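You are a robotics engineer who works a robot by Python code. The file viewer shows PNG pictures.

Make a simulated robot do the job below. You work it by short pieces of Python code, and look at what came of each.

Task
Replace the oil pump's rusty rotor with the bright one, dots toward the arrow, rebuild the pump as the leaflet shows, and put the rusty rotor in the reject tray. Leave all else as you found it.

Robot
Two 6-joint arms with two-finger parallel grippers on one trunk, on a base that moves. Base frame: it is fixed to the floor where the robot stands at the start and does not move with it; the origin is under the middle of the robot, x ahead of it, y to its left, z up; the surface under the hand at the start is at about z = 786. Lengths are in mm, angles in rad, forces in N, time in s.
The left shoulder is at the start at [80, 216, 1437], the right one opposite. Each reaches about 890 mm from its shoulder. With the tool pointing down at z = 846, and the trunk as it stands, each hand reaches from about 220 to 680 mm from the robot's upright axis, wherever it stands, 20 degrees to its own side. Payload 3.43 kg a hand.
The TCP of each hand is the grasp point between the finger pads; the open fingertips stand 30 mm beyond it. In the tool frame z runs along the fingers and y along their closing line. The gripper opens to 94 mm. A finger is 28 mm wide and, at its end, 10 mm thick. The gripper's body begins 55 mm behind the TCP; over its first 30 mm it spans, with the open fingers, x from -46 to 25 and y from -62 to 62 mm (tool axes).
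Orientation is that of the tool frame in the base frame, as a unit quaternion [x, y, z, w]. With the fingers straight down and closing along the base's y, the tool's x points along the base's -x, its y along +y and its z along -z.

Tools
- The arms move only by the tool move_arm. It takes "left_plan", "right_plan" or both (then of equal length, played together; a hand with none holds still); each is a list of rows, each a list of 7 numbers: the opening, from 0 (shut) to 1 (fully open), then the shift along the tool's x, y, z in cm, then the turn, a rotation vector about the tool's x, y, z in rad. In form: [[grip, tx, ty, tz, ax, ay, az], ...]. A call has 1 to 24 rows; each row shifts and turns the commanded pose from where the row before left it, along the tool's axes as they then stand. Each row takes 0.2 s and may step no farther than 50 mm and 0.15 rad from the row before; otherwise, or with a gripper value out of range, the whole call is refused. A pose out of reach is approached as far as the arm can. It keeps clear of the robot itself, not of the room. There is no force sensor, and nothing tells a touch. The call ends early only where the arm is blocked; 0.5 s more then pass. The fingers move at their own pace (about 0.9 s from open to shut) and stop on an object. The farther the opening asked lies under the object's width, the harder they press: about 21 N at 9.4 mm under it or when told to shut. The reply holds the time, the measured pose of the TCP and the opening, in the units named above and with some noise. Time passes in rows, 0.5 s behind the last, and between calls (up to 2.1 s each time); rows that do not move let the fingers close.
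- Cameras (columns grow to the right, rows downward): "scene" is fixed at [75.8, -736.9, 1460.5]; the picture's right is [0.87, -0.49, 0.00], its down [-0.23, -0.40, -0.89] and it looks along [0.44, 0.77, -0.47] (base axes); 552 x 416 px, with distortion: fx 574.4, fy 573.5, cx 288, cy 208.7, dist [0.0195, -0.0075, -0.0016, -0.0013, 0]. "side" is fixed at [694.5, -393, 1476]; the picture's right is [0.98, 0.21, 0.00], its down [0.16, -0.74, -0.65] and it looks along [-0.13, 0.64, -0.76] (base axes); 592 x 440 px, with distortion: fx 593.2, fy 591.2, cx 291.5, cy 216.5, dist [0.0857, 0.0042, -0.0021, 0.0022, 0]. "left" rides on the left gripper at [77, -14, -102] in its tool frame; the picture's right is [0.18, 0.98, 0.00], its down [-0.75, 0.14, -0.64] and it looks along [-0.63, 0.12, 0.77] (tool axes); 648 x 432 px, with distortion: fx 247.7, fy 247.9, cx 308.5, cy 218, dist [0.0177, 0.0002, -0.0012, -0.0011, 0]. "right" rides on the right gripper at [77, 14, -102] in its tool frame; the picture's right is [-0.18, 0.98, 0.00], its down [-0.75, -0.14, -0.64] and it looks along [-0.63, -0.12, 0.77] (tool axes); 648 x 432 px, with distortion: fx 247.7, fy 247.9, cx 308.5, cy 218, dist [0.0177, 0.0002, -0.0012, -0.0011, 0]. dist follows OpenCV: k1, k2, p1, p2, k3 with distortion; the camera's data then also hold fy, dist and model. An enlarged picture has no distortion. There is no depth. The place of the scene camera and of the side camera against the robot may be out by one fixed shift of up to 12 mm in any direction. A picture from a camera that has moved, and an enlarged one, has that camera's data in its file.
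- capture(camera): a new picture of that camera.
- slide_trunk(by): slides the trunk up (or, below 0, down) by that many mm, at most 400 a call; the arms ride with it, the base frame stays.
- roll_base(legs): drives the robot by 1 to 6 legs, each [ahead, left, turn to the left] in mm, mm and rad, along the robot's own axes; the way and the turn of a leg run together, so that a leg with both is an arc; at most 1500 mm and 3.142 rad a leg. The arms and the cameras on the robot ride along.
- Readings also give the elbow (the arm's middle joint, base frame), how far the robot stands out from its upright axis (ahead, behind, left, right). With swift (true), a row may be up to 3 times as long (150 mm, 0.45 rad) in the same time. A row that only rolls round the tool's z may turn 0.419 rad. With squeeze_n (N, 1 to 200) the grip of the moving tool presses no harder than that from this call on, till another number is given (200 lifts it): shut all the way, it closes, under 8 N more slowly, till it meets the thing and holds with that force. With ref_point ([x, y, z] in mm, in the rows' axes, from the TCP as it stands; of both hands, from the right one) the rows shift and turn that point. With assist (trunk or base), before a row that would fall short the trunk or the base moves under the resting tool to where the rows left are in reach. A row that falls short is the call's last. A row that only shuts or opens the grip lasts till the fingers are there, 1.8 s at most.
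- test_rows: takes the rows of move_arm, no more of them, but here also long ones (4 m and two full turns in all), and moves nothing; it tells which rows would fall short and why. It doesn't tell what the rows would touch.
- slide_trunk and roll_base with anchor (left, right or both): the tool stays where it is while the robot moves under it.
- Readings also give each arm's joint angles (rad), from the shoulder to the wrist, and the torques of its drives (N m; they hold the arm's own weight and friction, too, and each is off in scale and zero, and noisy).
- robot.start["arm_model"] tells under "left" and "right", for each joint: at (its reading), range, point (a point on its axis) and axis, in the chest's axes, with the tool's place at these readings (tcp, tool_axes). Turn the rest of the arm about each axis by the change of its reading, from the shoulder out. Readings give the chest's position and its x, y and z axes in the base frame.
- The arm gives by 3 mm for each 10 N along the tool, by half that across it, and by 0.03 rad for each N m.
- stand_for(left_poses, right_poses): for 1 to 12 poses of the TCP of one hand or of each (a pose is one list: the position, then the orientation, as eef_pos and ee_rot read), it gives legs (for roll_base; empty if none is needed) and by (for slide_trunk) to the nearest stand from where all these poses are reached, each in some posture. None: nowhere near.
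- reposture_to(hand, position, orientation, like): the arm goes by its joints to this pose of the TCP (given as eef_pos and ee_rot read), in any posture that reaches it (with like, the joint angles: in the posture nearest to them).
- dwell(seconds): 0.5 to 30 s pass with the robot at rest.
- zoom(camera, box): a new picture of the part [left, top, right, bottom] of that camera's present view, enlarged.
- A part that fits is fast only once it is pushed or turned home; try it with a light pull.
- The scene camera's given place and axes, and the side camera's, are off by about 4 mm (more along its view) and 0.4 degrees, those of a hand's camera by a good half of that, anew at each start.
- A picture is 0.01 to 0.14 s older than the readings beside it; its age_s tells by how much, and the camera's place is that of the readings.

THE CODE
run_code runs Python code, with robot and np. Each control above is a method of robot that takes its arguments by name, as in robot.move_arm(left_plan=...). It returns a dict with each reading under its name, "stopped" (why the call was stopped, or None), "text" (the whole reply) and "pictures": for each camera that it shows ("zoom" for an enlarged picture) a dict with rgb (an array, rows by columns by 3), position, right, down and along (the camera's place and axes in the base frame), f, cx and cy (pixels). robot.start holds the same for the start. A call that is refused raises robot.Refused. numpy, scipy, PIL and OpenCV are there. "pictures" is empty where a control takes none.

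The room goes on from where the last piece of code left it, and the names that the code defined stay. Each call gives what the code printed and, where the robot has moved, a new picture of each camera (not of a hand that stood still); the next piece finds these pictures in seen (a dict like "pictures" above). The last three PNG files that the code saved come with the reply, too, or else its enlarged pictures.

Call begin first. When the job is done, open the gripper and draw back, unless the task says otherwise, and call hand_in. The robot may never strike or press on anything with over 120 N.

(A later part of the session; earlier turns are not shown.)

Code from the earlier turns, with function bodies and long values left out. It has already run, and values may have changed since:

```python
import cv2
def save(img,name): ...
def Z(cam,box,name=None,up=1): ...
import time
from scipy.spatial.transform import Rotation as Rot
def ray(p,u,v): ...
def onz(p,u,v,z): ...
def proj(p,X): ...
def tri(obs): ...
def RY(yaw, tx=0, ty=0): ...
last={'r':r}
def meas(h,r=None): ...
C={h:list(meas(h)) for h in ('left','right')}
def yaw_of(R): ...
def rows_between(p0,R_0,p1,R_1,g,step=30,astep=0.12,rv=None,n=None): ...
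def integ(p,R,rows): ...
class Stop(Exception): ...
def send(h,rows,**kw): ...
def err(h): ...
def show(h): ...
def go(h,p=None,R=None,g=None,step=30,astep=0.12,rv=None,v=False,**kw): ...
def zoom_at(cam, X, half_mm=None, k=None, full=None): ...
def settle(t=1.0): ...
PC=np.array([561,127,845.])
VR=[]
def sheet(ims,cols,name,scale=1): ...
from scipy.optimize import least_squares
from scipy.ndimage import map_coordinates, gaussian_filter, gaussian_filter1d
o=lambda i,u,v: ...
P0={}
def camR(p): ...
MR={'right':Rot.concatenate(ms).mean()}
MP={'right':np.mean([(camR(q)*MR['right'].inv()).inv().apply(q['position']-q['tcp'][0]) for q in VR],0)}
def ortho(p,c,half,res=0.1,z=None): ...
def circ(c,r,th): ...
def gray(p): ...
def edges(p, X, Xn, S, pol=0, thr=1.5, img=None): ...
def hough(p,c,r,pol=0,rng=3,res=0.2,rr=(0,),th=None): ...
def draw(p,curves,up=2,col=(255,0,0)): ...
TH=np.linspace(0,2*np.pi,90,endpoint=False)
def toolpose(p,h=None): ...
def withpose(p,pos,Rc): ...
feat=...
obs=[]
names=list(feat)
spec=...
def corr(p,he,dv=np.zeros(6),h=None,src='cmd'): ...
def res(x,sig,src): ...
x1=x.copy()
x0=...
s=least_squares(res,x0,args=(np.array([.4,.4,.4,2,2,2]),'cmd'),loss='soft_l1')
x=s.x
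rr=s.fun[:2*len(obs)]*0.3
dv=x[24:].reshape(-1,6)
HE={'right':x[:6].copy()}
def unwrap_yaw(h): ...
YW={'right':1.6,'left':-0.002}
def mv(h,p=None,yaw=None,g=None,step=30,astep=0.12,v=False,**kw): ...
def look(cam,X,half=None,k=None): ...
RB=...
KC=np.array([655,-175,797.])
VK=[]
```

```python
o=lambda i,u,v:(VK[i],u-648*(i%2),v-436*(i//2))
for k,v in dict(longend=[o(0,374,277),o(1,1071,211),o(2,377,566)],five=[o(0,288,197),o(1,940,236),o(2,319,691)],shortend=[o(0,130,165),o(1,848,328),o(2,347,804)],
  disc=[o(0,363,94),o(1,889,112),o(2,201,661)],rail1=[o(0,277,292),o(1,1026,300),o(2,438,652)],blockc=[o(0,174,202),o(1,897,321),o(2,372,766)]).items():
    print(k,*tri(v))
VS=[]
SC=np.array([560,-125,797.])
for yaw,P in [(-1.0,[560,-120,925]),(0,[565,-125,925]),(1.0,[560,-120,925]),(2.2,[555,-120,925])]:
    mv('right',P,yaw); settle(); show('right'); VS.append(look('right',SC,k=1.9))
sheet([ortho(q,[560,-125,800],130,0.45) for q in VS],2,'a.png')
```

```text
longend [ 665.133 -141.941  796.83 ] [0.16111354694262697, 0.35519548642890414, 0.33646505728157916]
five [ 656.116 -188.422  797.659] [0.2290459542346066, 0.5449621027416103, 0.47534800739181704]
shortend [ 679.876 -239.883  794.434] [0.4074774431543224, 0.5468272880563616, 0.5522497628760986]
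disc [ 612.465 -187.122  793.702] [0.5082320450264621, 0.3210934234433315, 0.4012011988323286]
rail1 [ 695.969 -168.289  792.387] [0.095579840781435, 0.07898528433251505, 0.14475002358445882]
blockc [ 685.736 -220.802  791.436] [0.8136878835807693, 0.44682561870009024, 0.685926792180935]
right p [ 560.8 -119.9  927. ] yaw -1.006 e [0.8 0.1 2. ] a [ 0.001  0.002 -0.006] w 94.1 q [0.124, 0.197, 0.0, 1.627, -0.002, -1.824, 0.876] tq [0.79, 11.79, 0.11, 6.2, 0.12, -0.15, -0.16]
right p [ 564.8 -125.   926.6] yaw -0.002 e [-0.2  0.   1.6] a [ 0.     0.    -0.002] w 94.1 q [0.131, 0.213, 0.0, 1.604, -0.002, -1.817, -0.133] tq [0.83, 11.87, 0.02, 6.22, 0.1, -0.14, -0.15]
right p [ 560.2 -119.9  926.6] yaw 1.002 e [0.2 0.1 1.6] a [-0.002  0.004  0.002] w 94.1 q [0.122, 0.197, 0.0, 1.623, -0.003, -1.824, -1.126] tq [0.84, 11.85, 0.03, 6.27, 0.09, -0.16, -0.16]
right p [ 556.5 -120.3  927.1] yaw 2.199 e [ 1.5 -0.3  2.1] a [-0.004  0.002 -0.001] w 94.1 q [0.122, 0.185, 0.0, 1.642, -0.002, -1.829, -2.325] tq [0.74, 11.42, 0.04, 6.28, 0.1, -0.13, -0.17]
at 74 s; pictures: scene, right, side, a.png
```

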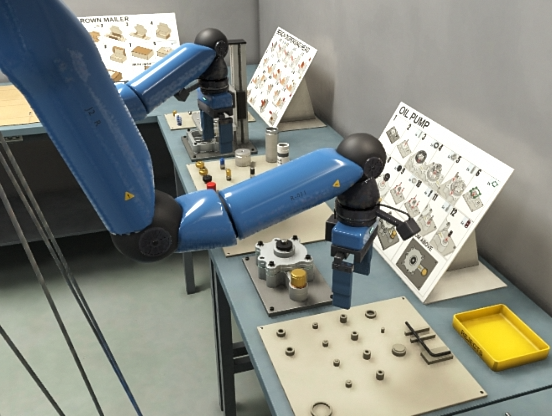

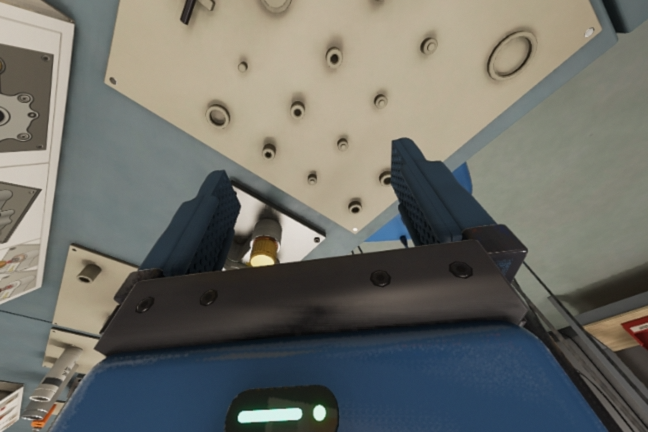

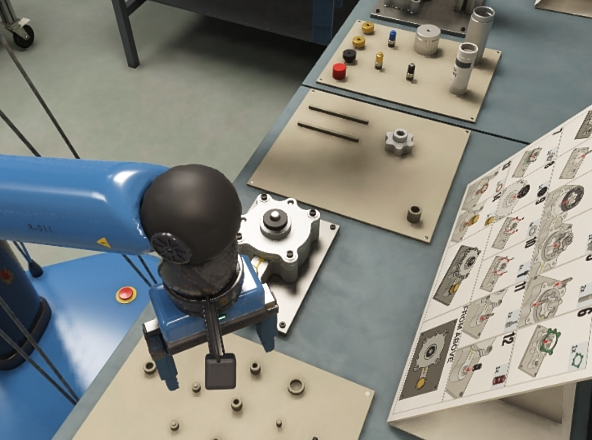

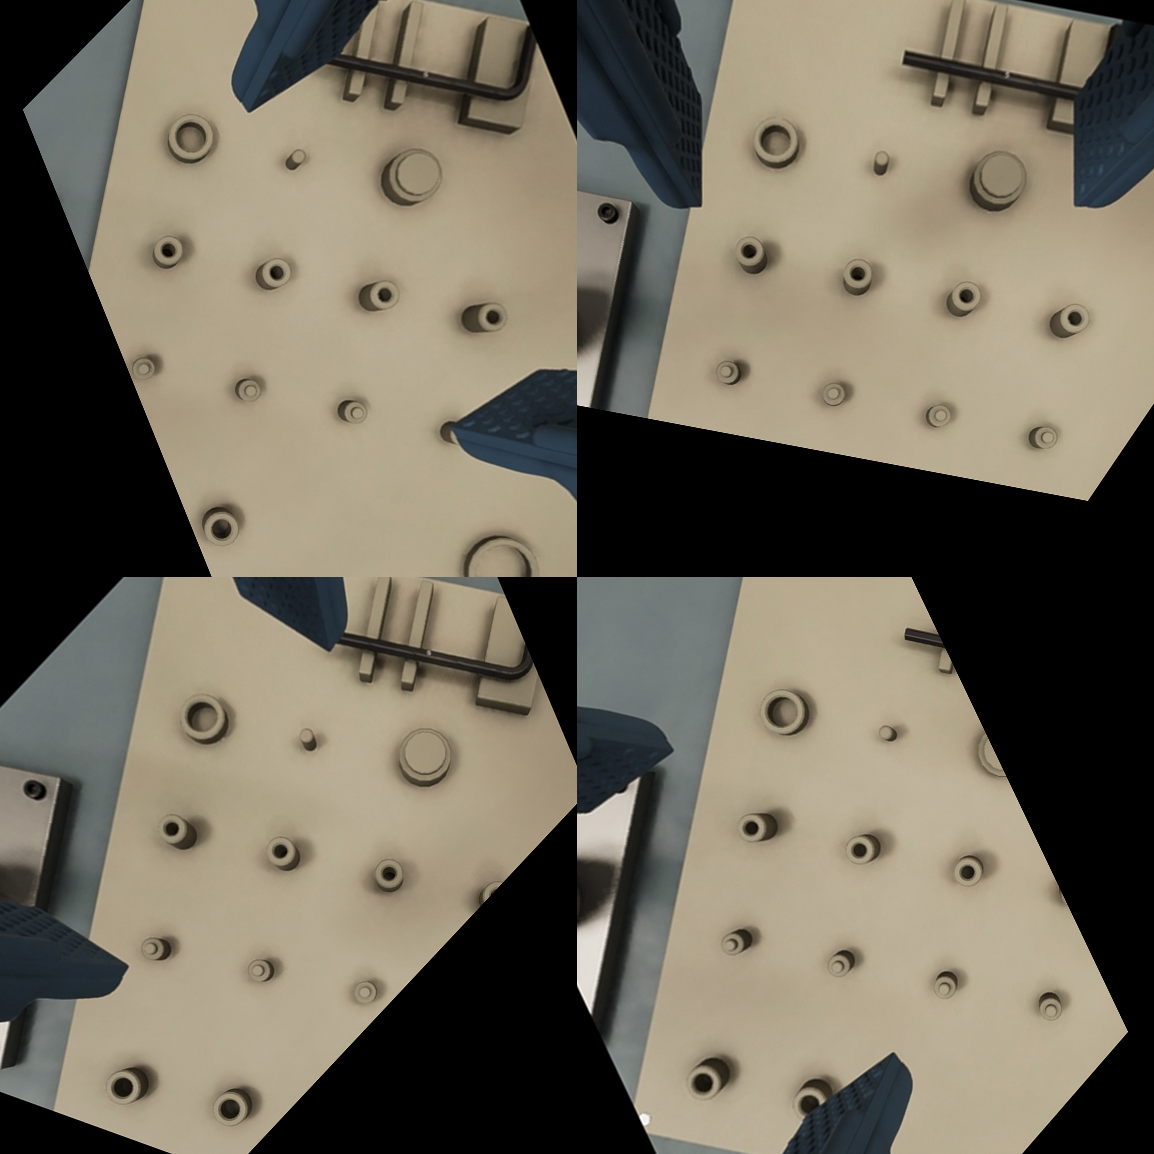

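```python
mv('right',[520,-200,950],0.0)
AM=robot.start['arm_model']
def fk(h,q,r=None):
    m=AM[h]; Rr=Rot.identity(); t=np.zeros(3); ax=[];pt=[]
    for i in range(7):
        a=np.array(m['axis'][i]); p=np.array(m['point'][i])
        ax.append(Rr.apply(a)); pt.append(Rr.apply(p)+t)
        if np.linalg.norm(a)>0:
            Ri=Rot.from_rotvec(a*(q[i]-m['at'][i])); t=t+Rr.apply(p-Ri.apply(p)); Rr=Rr*Ri
    return Rr.apply(m['tcp'])+t,np.array(ax),np.array(pt)
def wrench(h,base,r=None):
    # force (N) that the tool puts on the world, and torque about the tool's z (N m), against a free-air baseline
    r=r or last['r']; tcp,ax,pt=fk(h,r[h+'_joint angles'])
    d=np.array(r[h+'_joint torques'])-base
    J=np.cross(ax,tcp-pt)/1000; w=np.array([1/.2,1/.4,0,1/.15,1/.05,1/.04,1/.02])
    A=np.c_[J,ax[:,2]]*w[:,None]
    return np.linalg.lstsq(A,d*w,rcond=None)[0]
def tq(h,n=1):
    a=[np.array(last['r'][h+'_joint torques'])]
    for i in range(n-1): a.append(np.array(settle(0.5)[h+'_joint torques']))
    return np.mean(a,0)
VL=[]
for yaw,dx,dz in [(0,0,950),(0.8,0,940),(1.6,10,950),(0.8,-25,965),(0.0,20,930),(-0.8,0,945),(-1.6,0,940),(-2.4,0,950),(-3.0,10,940),(-1.6,-30,960)]:
    R=RY(yaw); P=PC+R.apply([-dx,0,0]); P[2]=dz
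    mv('left',P,yaw); settle()
    q=zoom_at('left',PC-[0,0,8],k=2.5); q['cmd']=(P,R); gray(q); VL.append(q); print(err('left'))
MR['left']=Rot.concatenate([(q['tcp'][1].inv()*camR(q)) for q in VL]).mean()
MP['left']=np.mean([(camR(q)*MR['left'].inv()).inv().apply(q['position']-q['tcp'][0]) for q in VL],0); print(MP)
FR=dict(zip(names,x[6:24].reshape(-1,3)))
sheet([draw(corr(q,np.zeros(6)),[circ(FR[k],feat[k][1],TH) for k in names],1) for q in VL[:4]],2,'a.png')
```

```text
(array([0.5, 0.9, 0.5]), array([ 0.   ,  0.   , -0.002]))
(array([0.3, 0.6, 1.4]), array([-0.001,  0.002, -0.001]))
(array([0.592, 0.004, 2.5  ]), array([-0.001,  0.004, -0.001]))
(array([-0.182,  0.134,  2.   ]), array([ 0.002,  0.001, -0.001]))
(array([-0. ,  0.6,  1.3]), array([0.002, 0.   , 0.002]))
(array([-1.2, -0.2,  1.4]), array([-0.004, -0.   ,  0.003]))
(array([-1.2,  1.8,  0.7]), array([-0.001,  0.004,  0.001]))
(array([ 0.2,  0.3, -0.1]), array([-0.001,  0.004, -0.001]))
(array([0.5  , 0.911, 1.6  ]), array([-0.   ,  0.002, -0.002]))
(array([-2.176,  0.813,  0.1  ]), array([-0.003,  0.006, -0.005]))
{'right': array([  76.979,   14.348, -102.493]), 'left': array([  76.441,  -14.047, -102.22 ])}
at 109 s; pictures: scene, right, left, side, a.png
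```

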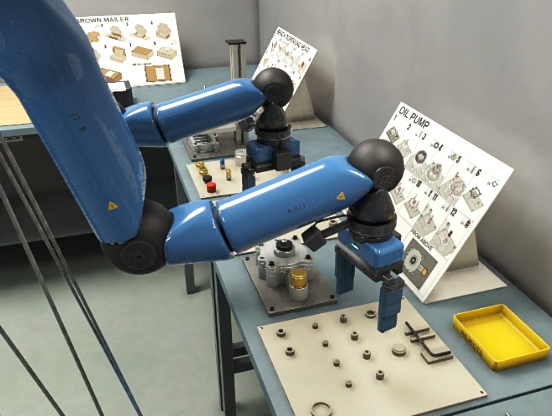

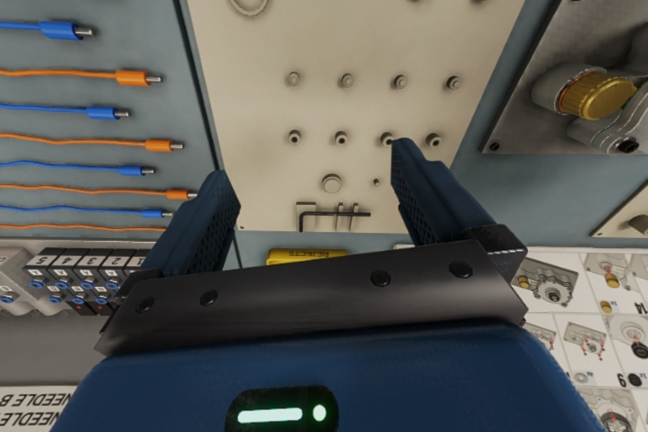

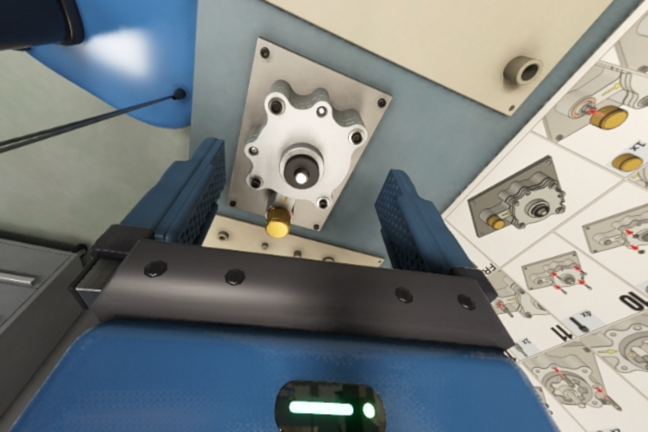

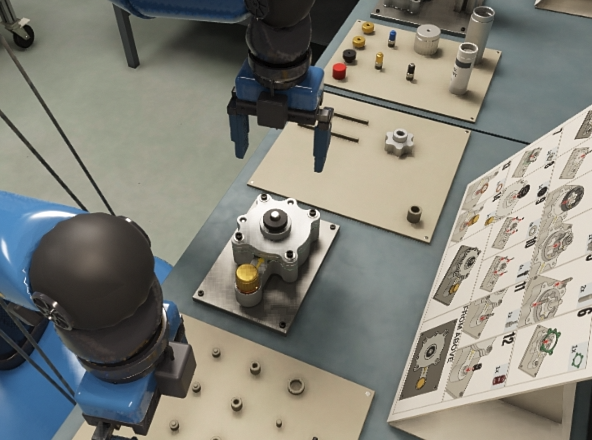

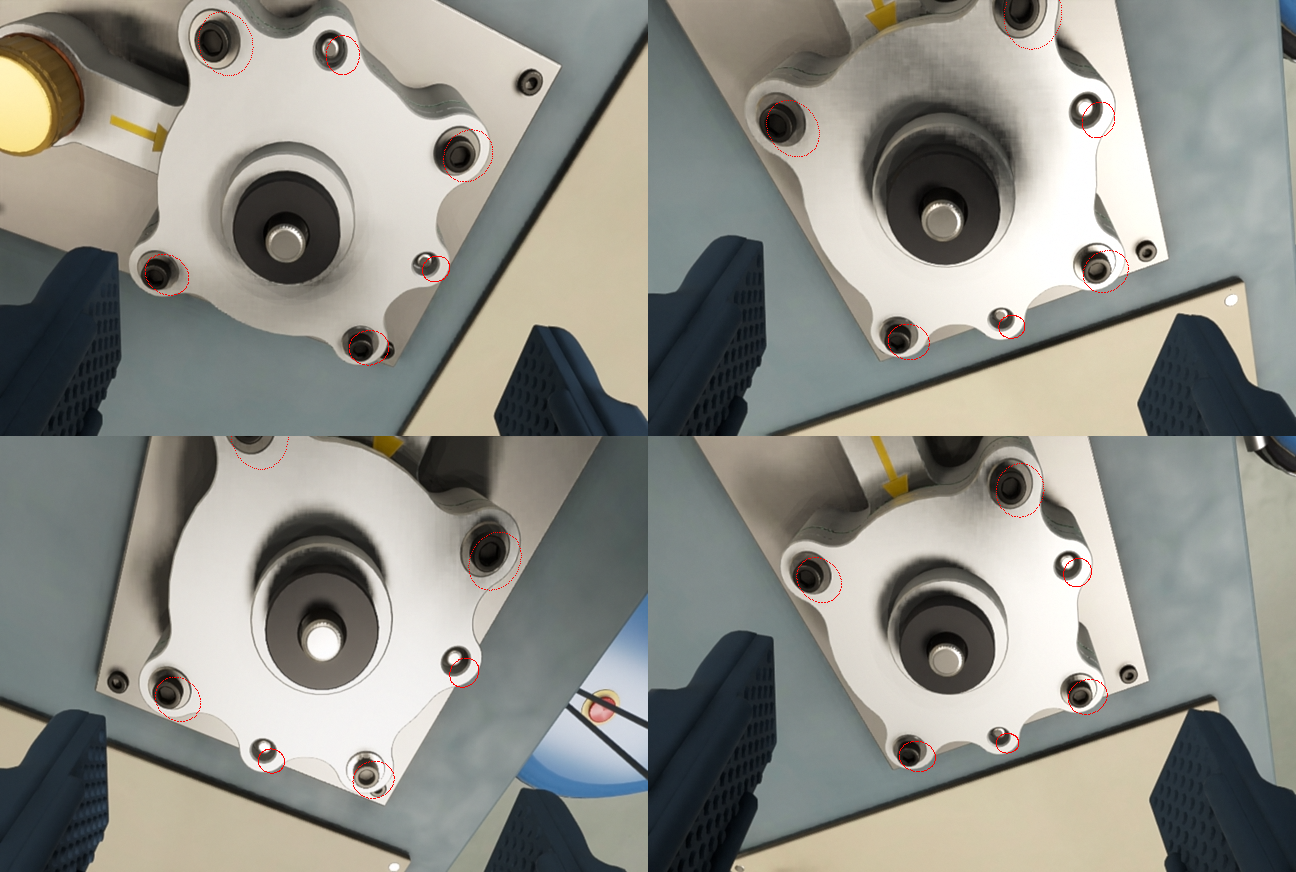

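```python
mv('left',[560,400,960],-0.6)
obsL=[]
for k,(c,r,pol) in feat.items():
    for i,q in enumerate(VL):
        q0=corr(q,np.zeros(6)); uv=proj(q0,FR[k])[0]
        if not(30<uv[0]<618 and 30<uv[1]<406): continue
        b=hough(q0,FR[k],r,pol,rng=5,res=0.15); obsL.append((k,i,proj(q0,b[1])[0],b[0]))
def resL(x):
    he=x[:6]; off=x[6:9]; dv=x[9:].reshape(-1,6)
    Q=[corr(q,he,dv[i]+np.r_[off,0,0,0]) for i,q in enumerate(VL)]
    r=[(proj(Q[i],FR[k])[0]-uv)/0.3 for k,i,uv,s in obsL]
    return np.r_[np.ravel(r),he/np.array([3,3,3,5,5,5.]),off/3,(dv/np.array([.4,.4,.4,2,2,2])).ravel()]
s=least_squares(resL,np.zeros(9+60),loss='soft_l1'); xl=s.x
print(xl[:9],np.median(abs(s.fun[:2*len(obsL)]))*0.3); print(xl[9:].reshape(-1,6))
HE['left']=xl[:6].copy(); OFF={'left':xl[6:9].copy(),'right':np.zeros(3)}
QV=[corr(q,HE['right'],x[24:].reshape(-1,6)[i]) for i,q in enumerate(VR)]+[corr(q,HE['left'],xl[9:].reshape(-1,6)[i]+np.r_[OFF['left'],0,0,0]) for i,q in enumerate(VL)]
def arc(p,c,side):
    d=np.array(c[:2])-p['position'][:2]; a=np.arctan2(d[1],d[0])
    if side=='all': return np.linspace(0,2*np.pi,60,endpoint=False)
    if side=='far': return a+np.linspace(-1.5,1.5,40)
    if side=='near': return a+np.pi+np.linspace(-1.5,1.5,40)
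    return np.linspace(side[0],side[1],30)
def fitcirc(Q,c,r,side='all',pol=0,Ss=(4,2.5,1.5),fix=(),thr=1.5):
    v=np.r_[c,r].astype(float); v0=v.copy(); free=[i for i in range(4) if i not in fix]
    for S in Ss:
        E=[]
        for p in Q:
            th=arc(p,v[:3],side); i,e,n,b=edges(p,circ(v[:3],v[3],th),circ(v[:3],v[3]+.1,th),S,pol,thr)
            if len(i): E.append((p,th[i],e,n))
        def f(u):
            w=v.copy(); w[free]=u
            return np.concatenate([((proj(p,circ(w[:3],w[3],th))-e)*n).sum(1) for p,th,e,n in E])
        s=least_squares(f,v[free],loss='cauchy',f_scale=S/6); v[free]=s.x
    return v,round(float(np.median(abs(s.fun))),2),len(s.fun)
for k in names: print(k,*fitcirc(QV,FR[k],feat[k][1],'all',feat[k][2]))
for k in 'ABCD': print('head',k,*fitcirc(QV,np.r_[FR['w'+k][:2],845.5],4.9,'far',1))
for zz in (854,857,860): print('seal',*fitcirc(QV,[560.5,117,zz],16,'far',1,Ss=(8,4,2.5,1.5)))
for zz in (846,849,852): print('boss',*fitcirc(QV,[560.5,117,zz],21,'all',0,Ss=(8,4,2.5,1.5)))
for zz in (866,869): print('shaft',*fitcirc(QV,[560.5,117,zz],5.8,'far',-1,Ss=(8,4,2.5,1.5)))
```

```text
[-0.805  0.907 -0.737 -2.409 -2.681 -1.434 -1.907  1.512  0.928] 0.21473299220693323
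[[ 0.606  0.374  0.029  1.386 -1.276 -1.287]
 [ 0.064  0.446 -0.285  0.589 -0.229  1.126]
 [-0.099 -0.26   0.309 -1.539 -0.063 -1.294]
 [ 0.054 -0.08   0.096 -0.353 -1.375  0.567]
 [ 0.022 -0.132 -0.077 -1.175  0.455  0.938]
 [-0.043 -0.629  0.03  -0.246  0.095  1.074]
 [-0.205  0.743  0.095 -0.116 -0.397  1.776]
 [ 0.258 -0.077 -0.333 -0.946 -0.843  1.022]
 [-0.066 -0.468 -0.055 -1.482 -0.238 -2.145]
 [-0.597  0.3    0.155  0.402  2.202 -3.48 ]]
d1 [512.246 122.28  838.355   4.897] 0.33 1073
d2 [570.781 168.665 837.286   4.744] 0.44 1168
wA [515.538  88.71  838.949   7.525] 0.41 913
wB [531.717 167.236 839.006   7.531] 0.26 1113
wC [606.415 151.852 838.847   7.522] 0.31 1047
wD [590.077  73.35  839.183   7.515] 0.47 910
head A [515.529  88.706 844.782   4.936] 0.37 720
head B [531.702 167.223 845.139   4.856] 0.23 798
head C [606.385 151.861 844.913   4.862] 0.28 798
head D [590.181  73.289 844.831   4.909] 0.31 721
seal [560.329 117.08  859.827  16.901] 0.27 800
seal [560.329 117.08  859.827  16.901] 0.27 800
seal [560.329 117.08  859.827  16.901] 0.27 800
boss [560.421 117.135 849.501  21.687] 0.54 970
boss [560.421 117.137 849.506  21.687] 0.54 972
boss [560.417 117.139 849.504  21.685] 0.53 969
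shaft [560.757 117.429 867.224   5.589] 0.52 669
shaft [560.757 117.431 867.228   5.587] 0.52 671
at 111 s; pictures: scene, left, side
```

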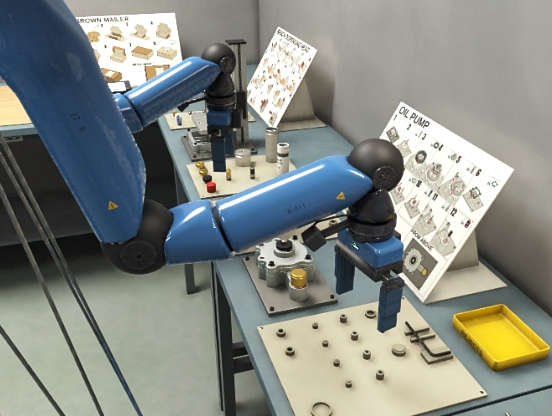

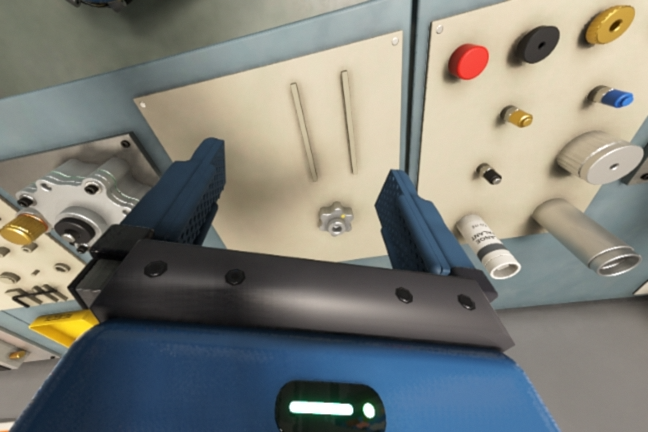

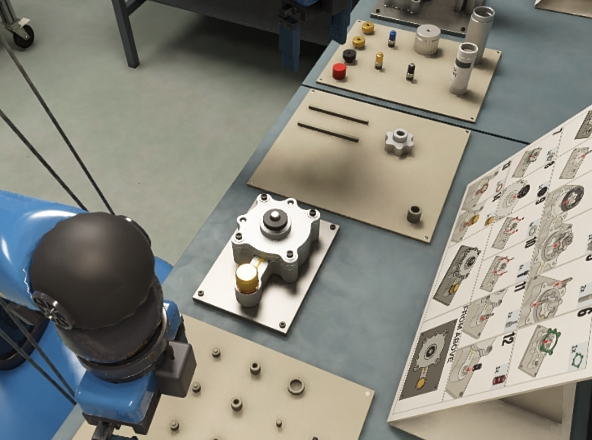

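```python
SCR=dict(A=np.array([515.53,88.71]),B=np.array([531.71,167.23]),C=np.array([606.40,151.86]),D=np.array([590.13,73.32]))
SH=np.array([560.40,117.13]); ZH=845.0; ZW=839.0
PYAW=np.arctan2(*(SCR['C']-SCR['B']+SCR['D']-SCR['A'])[::-1]); print(PYAW)
def P3(xy,z): return np.array([xy[0],xy[1],z],float)
def grip(h,g,**kw):
    r=send(h,[[float(g),0,0,0,0,0,0]],**kw); return r[h+'_grip_width']
mv('right',[520,0,940],0.0)
grip('right',0)
mv('right',P3(SCR['A'],930),PYAW); mv('right',P3(SCR['A'],882),step=10); settle(); show('right')
qa=look('right',P3(SCR['A'],850),k=4); qb=look('side',P3(SCR['A'],850),k=6); qc=look('scene',P3(SCR['A'],850),k=6)
def toolpts(q,P): t,R=q['tool']; return t+R.apply(np.array(P,float))
def seg(a,b,n=40): return np.linspace(np.array(a,float),np.array(b,float),n)
def fingers(w,z=30): 
    L=[]
    for s in (1,-1):
        y0,y1=s*w/2,s*(w/2+10)
        L+=[seg([14,y0,z],[14,y1,z]),seg([14,y0,z],[-14,y0,z]),seg([14,y0,z],[14,y0,z-25])]
    return np.concatenate(L)
sheet([draw(qa,[toolpts(qa,fingers(0)),circ(P3(SCR['A'],ZW),7.5,TH)],1),qb['rgb'],qc['rgb']],2,'a.png')
b=tq('right',3)
for z in np.arange(879,871,-0.5):
    mv('right',P3(SCR['A'],z)); w=wrench('right',b); print(z,err('right')[0],w)
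    if w[2]<-6: break
mv('right',P3(SCR['A'],885),step=10); print(wrench('right',b))
```

```text
-0.20319830219740428
right p [516.2  89.7 883.6] yaw -0.198 e [0.67 0.99 1.6 ] a [0.    0.    0.005] w 0.1 q [-0.398, 0.14, 0.0, 1.566, 0.0, -1.705, 0.593] tq [0.75, 10.94, 0.1, 6.28, 0.15, -0.16, -0.17]
879.0 [0.07 1.59 1.2 ] [ 0.267  0.161  0.124 -0.041]
878.5 [0.87 1.09 0.8 ] [ 0.241  0.019 -0.249  0.006]
878.0 [0.97 0.59 1.6 ] [ 0.17   0.23  -0.598 -0.031]
877.5 [1.07 0.79 2.2 ] [-0.009 -0.045  0.113  0.007]
877.0 [0.97 0.69 2.7 ] [ 0.029  0.078  0.035 -0.003]
876.5 [-0.43  0.39  3.1 ] [ 0.499  0.066 -1.222 -0.003]
876.0 [0.37 0.79 3.6 ] [ 0.483  0.108 -0.805  0.007]
875.5 [0.57 0.79 3.7 ] [ 0.434  0.103 -0.86   0.017]
875.0 [1.97 2.69 2.3 ] [ 0.058  0.188 -0.001 -0.031]
874.5 [2.07 2.79 3.  ] [-0.109 -0.06   0.54  -0.003]
874.0 [ 1.07 -0.11  1.8 ] [ 0.352  0.03  -0.408  0.025]
873.5 [0.37 1.59 1.8 ] [ 0.218  0.153  0.332 -0.031]
873.0 [0.37 1.69 2.3 ] [-0.077 -0.046  0.134  0.007]
872.5 [0.57 1.59 2.3 ] [ 0.466  0.123 -0.881  0.007]
872.0 [ 0.67 -0.41  2.  ] [ 0.078  0.201 -0.841 -0.039]
871.5 [ 0.77 -0.31  2.5 ] [ 0.624  0.214 -1.316  0.007]
[-0.354  0.083  0.244 -0.031]
at 127 s; pictures: scene, right, side, a.png
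```

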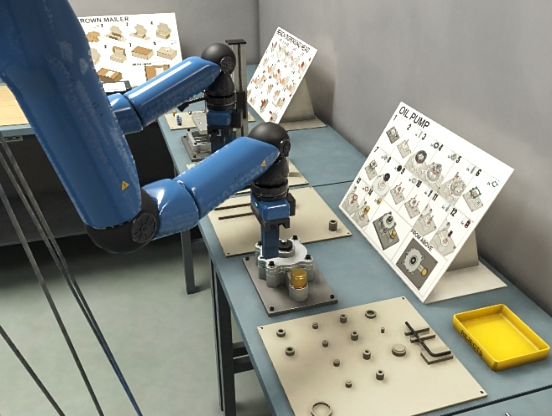

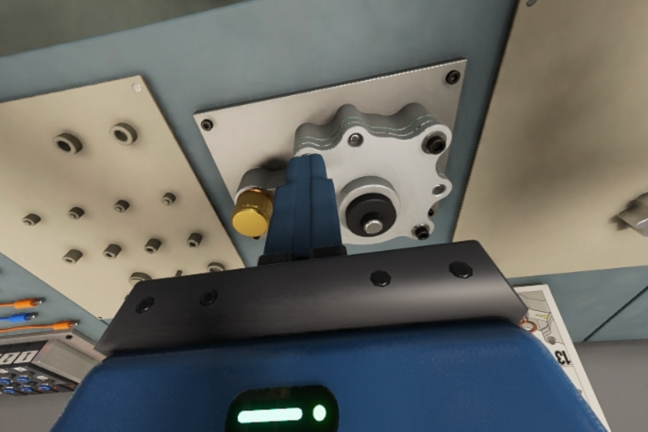

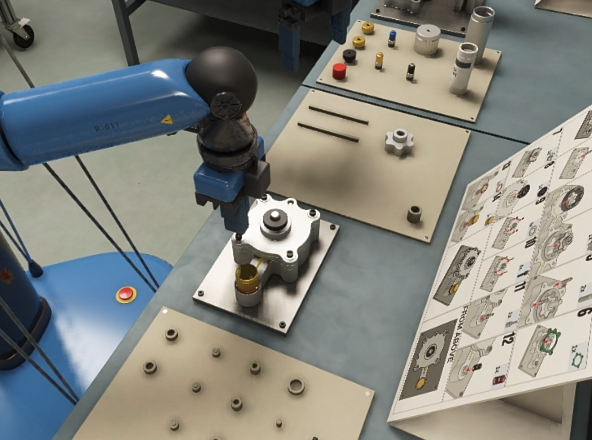

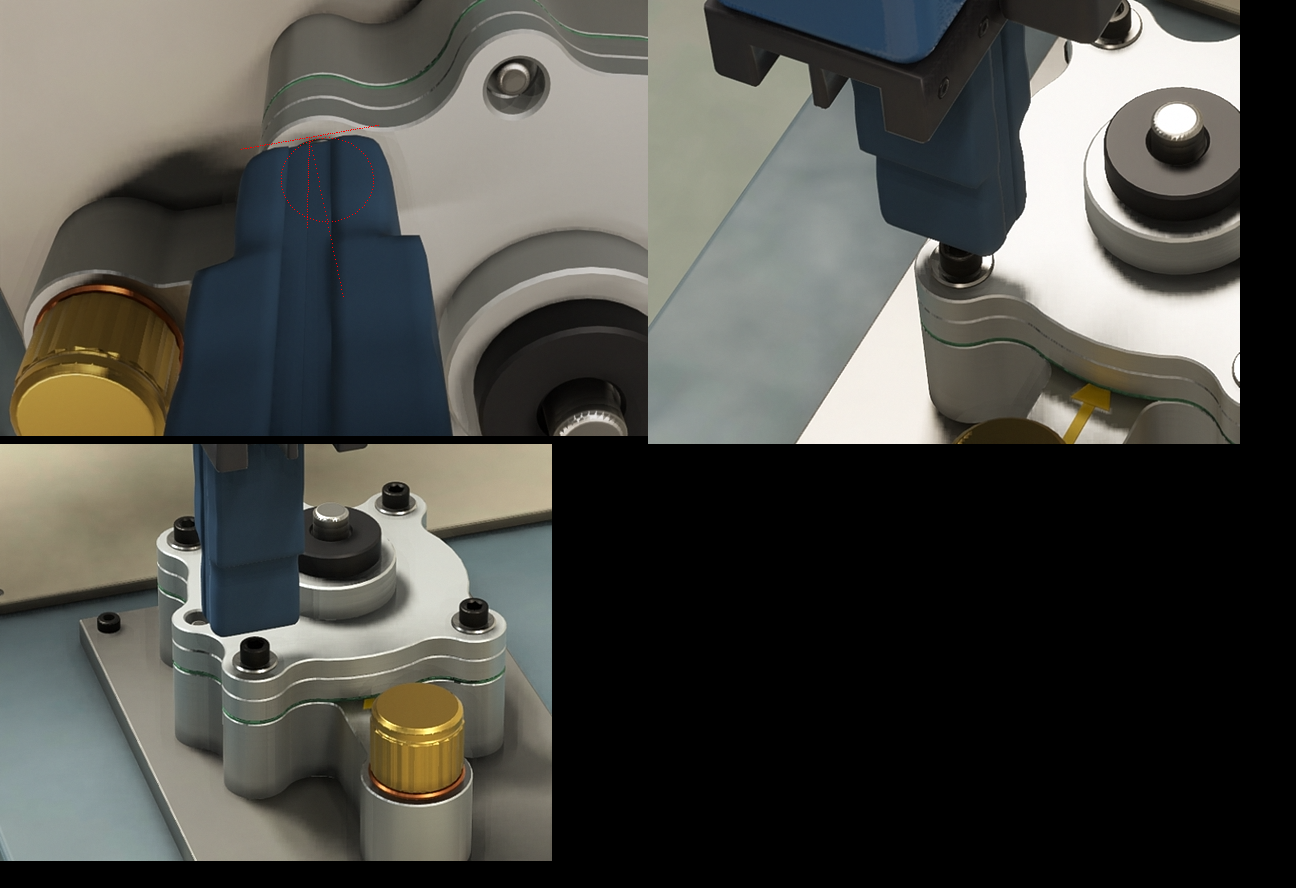

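```python
print(last['r']['chest position'],last['r']['trunk travel left (down, up)'])
ux=np.array([np.cos(PYAW),np.sin(PYAW)]); uy=np.array([-ux[1],ux[0]])
PCEN=np.mean(list(SCR.values()),0); print(PCEN,[((v-PCEN)@ux,(v-PCEN)@uy) for v in list(SCR.values())+[SH]])
M={}
for k in 'ABCD':
    M['w'+k]=dict(v=np.r_[SCR[k],ZW,7.52],side='all',pol=0)
    M['h'+k]=dict(v=np.r_[SCR[k],844.9,4.9],side='far',pol=1)
    a=np.arctan2(*(SCR[k]-PCEN)[::-1]); M['l'+k]=dict(v=np.r_[SCR[k],837.6,10.],side=(a-1.1,a+1.1),pol=0)
M['d1']=dict(v=np.array([512.25,122.28,837.8,4.85]),side='all',pol=1)
M['d2']=dict(v=np.array([570.8,168.66,837.8,4.85]),side='all',pol=1)
M['seal']=dict(v=np.r_[SH,859.83,16.9],side='far',pol=1)
M['boss']=dict(v=np.r_[SH,849.5,21.7],side='near',pol=0)
# brass cap and plate screws
X,e=tri([(QV[0],20/0.6,125/0.6),(QV[3],96/0.6,(490-261.6)/0.6)]); print('cap',X,e)
sheet([ortho(QV[i],[555,100,793],115,0.4) for i in (3,10,13,19)],2,'a.png')
```

```text
[61.4, 149.7, 1437.0] [-768.0, 72.0]
[560.942 120.28 ] [(np.float64(-38.10727432990182), np.float64(-40.08485623518698)), (np.float64(-38.10571947692877), np.float64(40.084856235186976)), (np.float64(38.14933047859637), np.float64(40.10373162543403)), (np.float64(38.06366332823422), np.float64(-40.10373162543404)), (np.float64(0.10434031131428924), np.float64(-3.1946704602251064))]
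cap [537.267  53.253 871.418] [2.0688181843265876, 2.0688181843267035]
at 127 s; pictures: a.png
```

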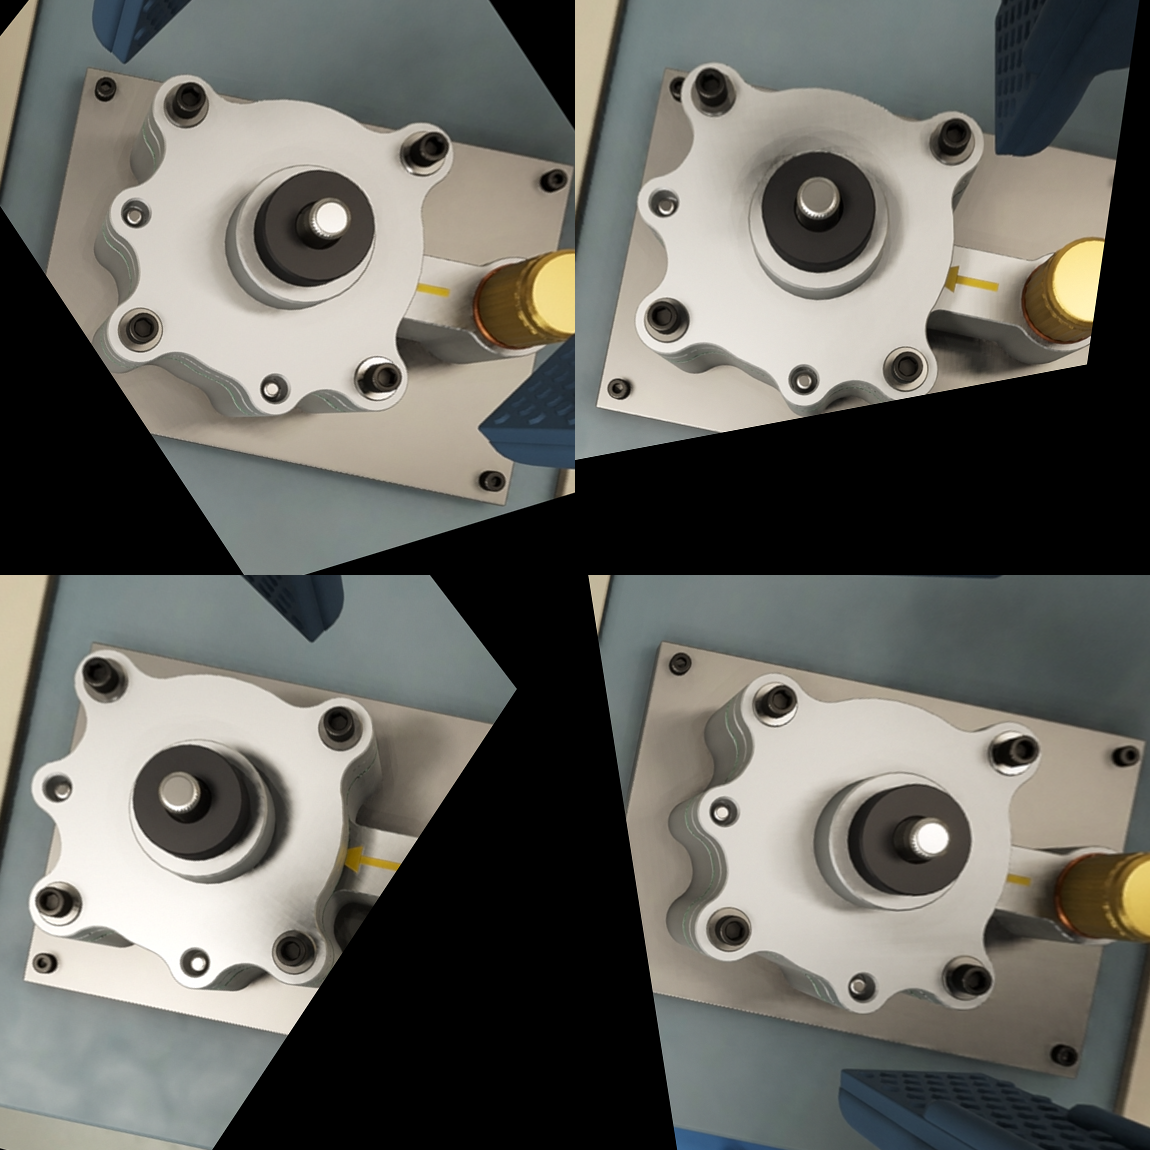

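```python
def fmask(q,uv):
    # true where a pixel is not on the robot's own blue fingers
    if 'blue' not in q:
        a=q['rgb'].astype(float); m=((a[...,2]-a[...,0])>0.33*a[...,2]+1).astype(np.uint8)
        m=cv2.morphologyEx(m,cv2.MORPH_OPEN,np.ones((5,5),np.uint8)); q['blue']=cv2.dilate(m,np.ones((11,11),np.uint8))
    m=q['blue']; return m[np.clip(uv[:,1].round().astype(int),0,m.shape[0]-1),np.clip(uv[:,0].round().astype(int),0,m.shape[1]-1)]==0
def curve(q,m,t=None):
    v=m['v']
    if m.get('type','c')=='c':
        t=arc(q,v[:3],m['side']) if t is None else t
        return t,circ(v[:3],v[3],t),circ(v[:3],v[3]+.1,t)
    t=np.arange(len(m['X'])) if t is None else t
    return t,m['X'][t],m['Xn'][t]
def collect(q,Mo,S,thr=2.0):
    E=[]
    for k,m in Mo.items():
        t,X,Xn=curve(q,m)
        if ((X-q['position'])@q['along']).min()<20: continue
        i,e,n,b=edges(q,X,Xn,S,m['pol'],thr)
        if len(i)<4: continue
        ok=fmask(q,e)
        if ok.sum()>=4: E.append((k,t[i][ok],X[i][ok],e[ok],n[ok]))
    return E
def shifted(q,dv,ref=None):
    t,R=q['tool'] if 'tool' in q else (None,None)
    c=ref if ref is not None else t+R.apply([0,0,30])
    Rd=Rot.from_rotvec(dv[3:]/1000)
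    q2=withpose(q,c+dv[:3]+Rd.apply(q['position']-c),Rd*camR(q))
    if t is not None: q2['tool']=(c+dv[:3]+Rd.apply(t-c),Rd*R)
    return q2
def register(q,Mo,sig=(1.5,1.5,1.5,3,3,3),Ss=(6,3,1.5),coarse=3.0,ref=None):
    gray(q); fmask(q,np.zeros((1,2))); dv=np.zeros(6); sig=np.array(sig,float)
    if coarse:
        g=gaussian_filter(gray(q),1.2); gy,gx=np.gradient(g); Xs=[];Ns=[];Ps=[]
        for k,m in Mo.items():
            t,X,Xn=curve(q,m)
            if ((X-q['position'])@q['along']).min()<20: continue
            uv=proj(q,X); tt=np.gradient(uv,axis=0); nn=np.stack([tt[:,1],-tt[:,0]],1); nn/=np.linalg.norm(nn,axis=1)[:,None]+1e-9
            nn*=np.sign((nn*(proj(q,Xn)-uv)).sum(1))[:,None]
            ok=fmask(q,uv)&(uv[:,0]>5)&(uv[:,0]<g.shape[1]-5)&(uv[:,1]>5)&(uv[:,1]<g.shape[0]-5)
            Xs.append(X[ok]);Ns.append(nn[ok]);Ps.append(np.full(ok.sum(),m['pol']))
        X=np.concatenate(Xs);nn=np.concatenate(Ns);pl=np.concatenate(Ps)
        ds=np.arange(-coarse,coarse+.01,coarse/7.5); D=np.stack(np.meshgrid(ds,ds,ds[::3]+ds[1]-ds[0]),-1).reshape(-1,3)
        U=proj(q,(X[None]-D[:,None]).reshape(-1,3))
        a=map_coordinates(gx,[U[:,1],U[:,0]],order=1).reshape(len(D),-1)*nn[:,0]+map_coordinates(gy,[U[:,1],U[:,0]],order=1).reshape(len(D),-1)*nn[:,1]
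        a=np.where(pl==0,abs(a),a*pl); sc=(np.sign(a)*np.sqrt(abs(a))).mean(1); dv[:3]=D[sc.argmax()]
    for S in Ss:
        E=collect(shifted(q,dv,ref),Mo,S)
        X=np.concatenate([e[2] for e in E]); ee=np.concatenate([e[3] for e in E]); nn=np.concatenate([e[4] for e in E])
        f=lambda d:np.r_[((proj(shifted(q,d,ref),X)-ee)*nn).sum(1),d/sig*1.0]
        w=np.ones(len(X))
        for it in range(4):
            r0=f(dv)[:-6]; w=1/np.sqrt(1+(r0/(S/4))**2)
            s=least_squares(lambda d:f(d)*np.r_[w,np.ones(6)],dv,max_nfev=4); dv=s.x
    q2=shifted(q,dv,ref); q2['dv']=dv; q2['fit']=(round(float(np.median(abs(f(dv)[:-6]))),2),len(X)); return q2
for i,c in enumerate([(634.8,173),(597.6,-6.2),(478,19.4),(514.8,197.4)]):
    b=fitcirc(QV,[*c,795],4.2,'far',1,Ss=(10,6,3,1.5)); print(b); M['p%d'%i]=dict(v=b[0],side='far',pol=1)
for L in (76,82,88):
    print(fitcirc(QV,np.r_[PCEN-L*uy,852],14,'far',0,Ss=(14,8,4,2,1.5)))
sheet([draw(QV[i],[curve(QV[i],m)[1] for m in M.values()],1) for i in (3,10,13,19)],2,'a.png')
```

```text
(array([634.245, 172.857, 794.529,   4.149]), 0.37, 545)
(array([597.751,  -6.303, 794.101,   4.041]), 0.49, 155)
(array([477.473,  18.842, 793.893,   4.098]), 0.18, 146)
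(array([515.347, 196.338, 795.342,   3.286]), 0.78, 346)
(array([541.883,  44.715, 863.761,   9.816]), 0.62, 93)
(array([542.79 ,  28.13 , 844.658,  13.146]), 0.46, 142)
(array([542.788,  28.125, 844.652,  13.143]), 0.47, 143)
at 127 s; pictures: a.png
```

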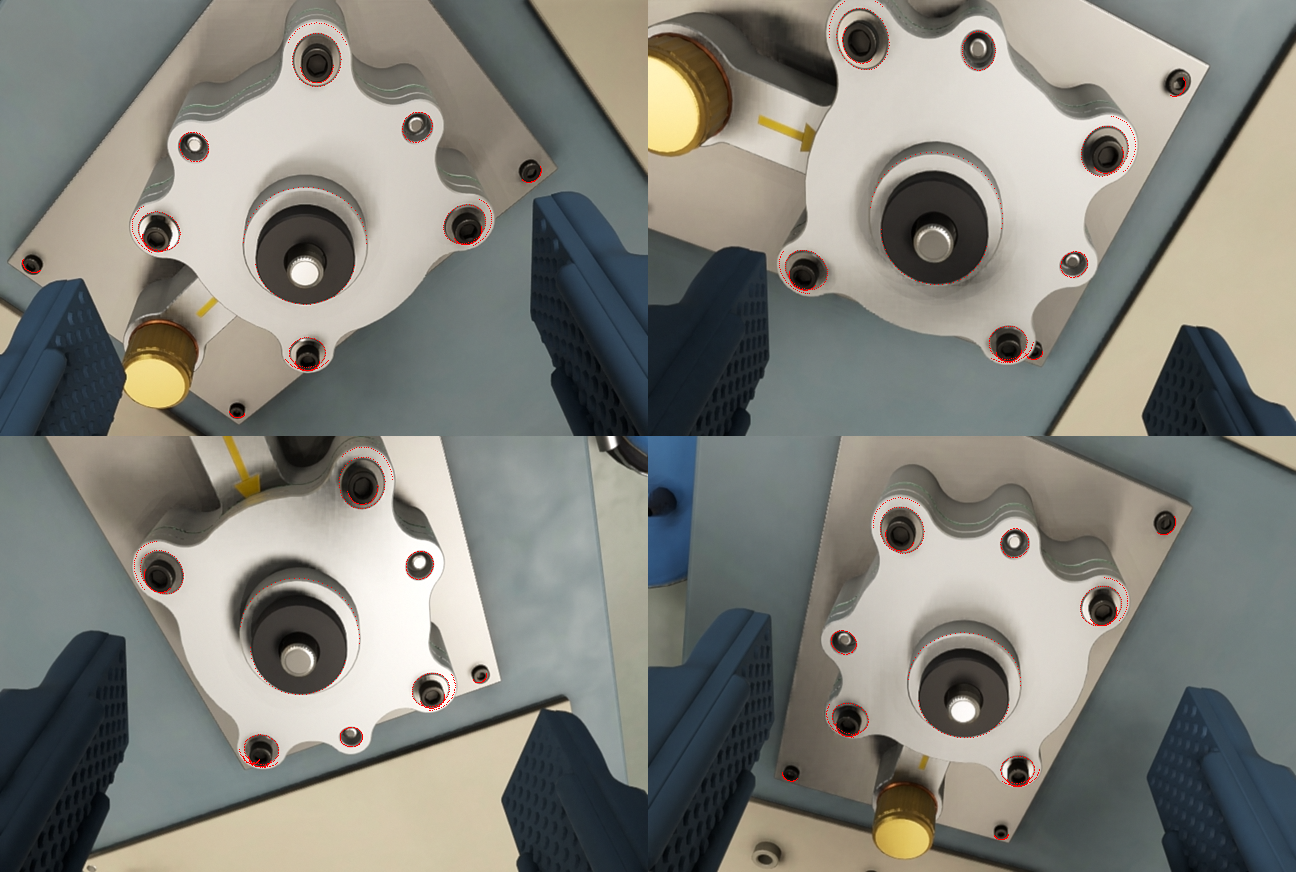

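```python
M['p3']['v']=np.array([513.97,198.0,794.3,4.1]); M['cap']=dict(v=np.array([542.79,28.13,844.65,13.15]),side='far',pol=0)
for k in 'ABCD': M['l'+k]['v'][3]=10.8
for it in range(2):
    for k,m in M.items():
        fix=(0,1) if k[0]=='l' else ()
        b=fitcirc(QV,m['v'][:3],m['v'][3],m['side'],m['pol'],Ss=(2.5,1.5),fix=fix); m['v']=b[0]
        if it: print(k,*b)
    QV=[register(q,M,coarse=0,Ss=(2,1.5)) for q in QV]
print([q['fit'] for q in QV])
def locate(h,X=None,Mo=None,k=2.2,**kw):
    Mo=M if Mo is None else Mo
    X=P3(PCEN,835) if X is None else X
    q=register(look(h,X,k=k),Mo,**kw); t,R=q['tool']
    q['e']=t+R.apply([0,0,30])-(C[h][0]+C[h][1].apply([0,0,30])); q['a']=(R*C[h][1].inv()).as_rotvec()*1000
    q['etcp']=q['tcp'][0]+q['tcp'][1].apply([0,0,30])-(C[h][0]+C[h][1].apply([0,0,30]))
    q['ecam']=q['camtool'][0]+q['camtool'][1].apply([0,0,30])-(C[h][0]+C[h][1].apply([0,0,30]))
    return q
def pl(q,s=''): print(s,'true',q['e'].round(2),q['a'].round(1),'tcp',q['etcp'].round(1),'cam',q['ecam'].round(1),q['fit'])
t0=time.time()
for i in range(3): settle(0.5); pl(locate('right'),'rest')
print(time.time()-t0)
for z in (880,879.5,879,878.5,878,877.5,877,876.5):
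    mv('right',P3(SCR['A'],z)); q=locate('right'); pl(q,z)
for i in range(3): settle(0.5); pl(locate('right'),'rest')
```

```text
wA [515.558  88.703 839.022   7.531] 0.25 937
hA [515.548  88.699 844.949   4.878] 0.17 723
lA [515.53   88.71  838.363  10.517] 0.14 434
wB [531.716 167.24  839.032   7.513] 0.19 1108
hB [531.688 167.248 845.064   4.871] 0.15 798
lB [531.71  167.23  838.317  10.558] 0.26 525
wC [606.396 151.855 838.858   7.519] 0.24 1063
hC [606.37  151.858 844.862   4.881] 0.12 797
lC [606.4   151.86  838.297  10.621] 0.23 555
wD [590.17   73.311 838.915   7.521] 0.27 921
hD [590.157  73.298 844.91    4.874] 0.13 723
lD [590.13   73.32  838.361  10.559] 0.24 461
d1 [512.235 122.209 838.528   4.956] 0.22 980
d2 [570.813 168.651 837.289   4.703] 0.42 1171
seal [560.322 117.074 859.721  16.941] 0.11 800
boss [560.767 117.279 850.81   21.72 ] 0.46 700
p0 [634.278 172.837 794.539   4.132] 0.1 538
p1 [597.539  -6.136 794.356   4.074] 0.1 162
p2 [477.638  18.909 794.46    4.072] 0.14 160
p3 [514.353 197.587 794.789   4.083] 0.1 458
cap [542.688  28.147 844.208  13.367] 0.33 146
[(0.13, 756), (0.16, 647), (0.17, 668), (0.22, 814), (0.16, 597), (0.19, 622), (0.16, 672), (0.22, 641), (0.2, 667), (0.17, 759), (0.2, 760), (0.19, 685), (0.18, 656), (0.18, 738), (0.18, 652), (0.19, 757), (0.2, 735), (0.2, 707), (0.19, 725), (0.22, 788)]
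rest true [-1.38  1.2   1.5 ] [-1.2  1.2  5.6] tcp [-0.5  0.4  1.6] cam [-0.3 -0.3  2.4] (0.26, 471)
rest true [-1.29  1.2   1.51] [-1.1  1.3  5.6] tcp [-0.5  0.4  1.6] cam [-0.2 -0.3  2.4] (0.28, 474)
rest true [-1.32  1.21  1.54] [-1.1  1.7  5.7] tcp [-0.5  0.4  1.6] cam [-0.3 -0.2  2.4] (0.27, 467)
12.345464944839478
880 true [-0.2   0.76  1.45] [-0.7  1.8  5.8] tcp [-0.   0.3  1.2] cam [-1.2 -0.9  2.6] (0.28, 456)
879.5 true [-0.14  0.75  1.99] [-0.7  1.4  5.8] tcp [-0.   0.3  1.8] cam [-1.1 -0.9  3.2] (0.3, 461)
879 true [-0.2   0.76  2.47] [-0.6  1.2  5.6] tcp [-0.1  0.3  2.3] cam [-1.1 -0.9  3.7] (0.3, 457)
878.5 true [-0.16  0.71  1.43] [-0.3  1.8  5.7] tcp [0.2 0.6 1.3] cam [ 0.6 -0.2  2.1] (0.31, 476)
878 true [0.02 0.74 1.78] [-0.2  1.3  5.5] tcp [0.4 0.6 1.5] cam [ 0.7 -0.1  2.2] (0.29, 474)
877.5 true [0.18 0.76 1.84] [0.1 1.1 5.7] tcp [1.5 0.4 2.5] cam [ 1.7 -1.6  2.6] (0.31, 467)
877 true [0.36 0.79 0.69] [0.  1.6 5.6] tcp [0.5 0.4 1.3] cam [ 1.5 -0.5  1.3] (0.33, 472)
876.5 true [0.42 0.8  1.45] [0.1 1.3 5.7] tcp [0.6 0.5 2. ] cam [ 1.5 -0.5  2. ] (0.32, 465)
rest true [0.39 0.8  1.47] [0.  1.2 5.6] tcp [0.6 0.4 2.1] cam [ 1.5 -0.5  2.1] (0.32, 466)
rest true [0.35 0.78 1.42] [0.  1.5 5.6] tcp [0.5 0.4 2. ] cam [ 1.5 -0.5  2. ] (0.31, 464)
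rest true [0.36 0.78 1.44] [-0.1  1.4  5.6] tcp [0.5 0.4 2. ] cam [ 1.5 -0.5  2. ] (0.32, 468)
at 133 s; pictures: scene, right, side, 239_zoom.png, 242_zoom.png, 245_zoom.png
```

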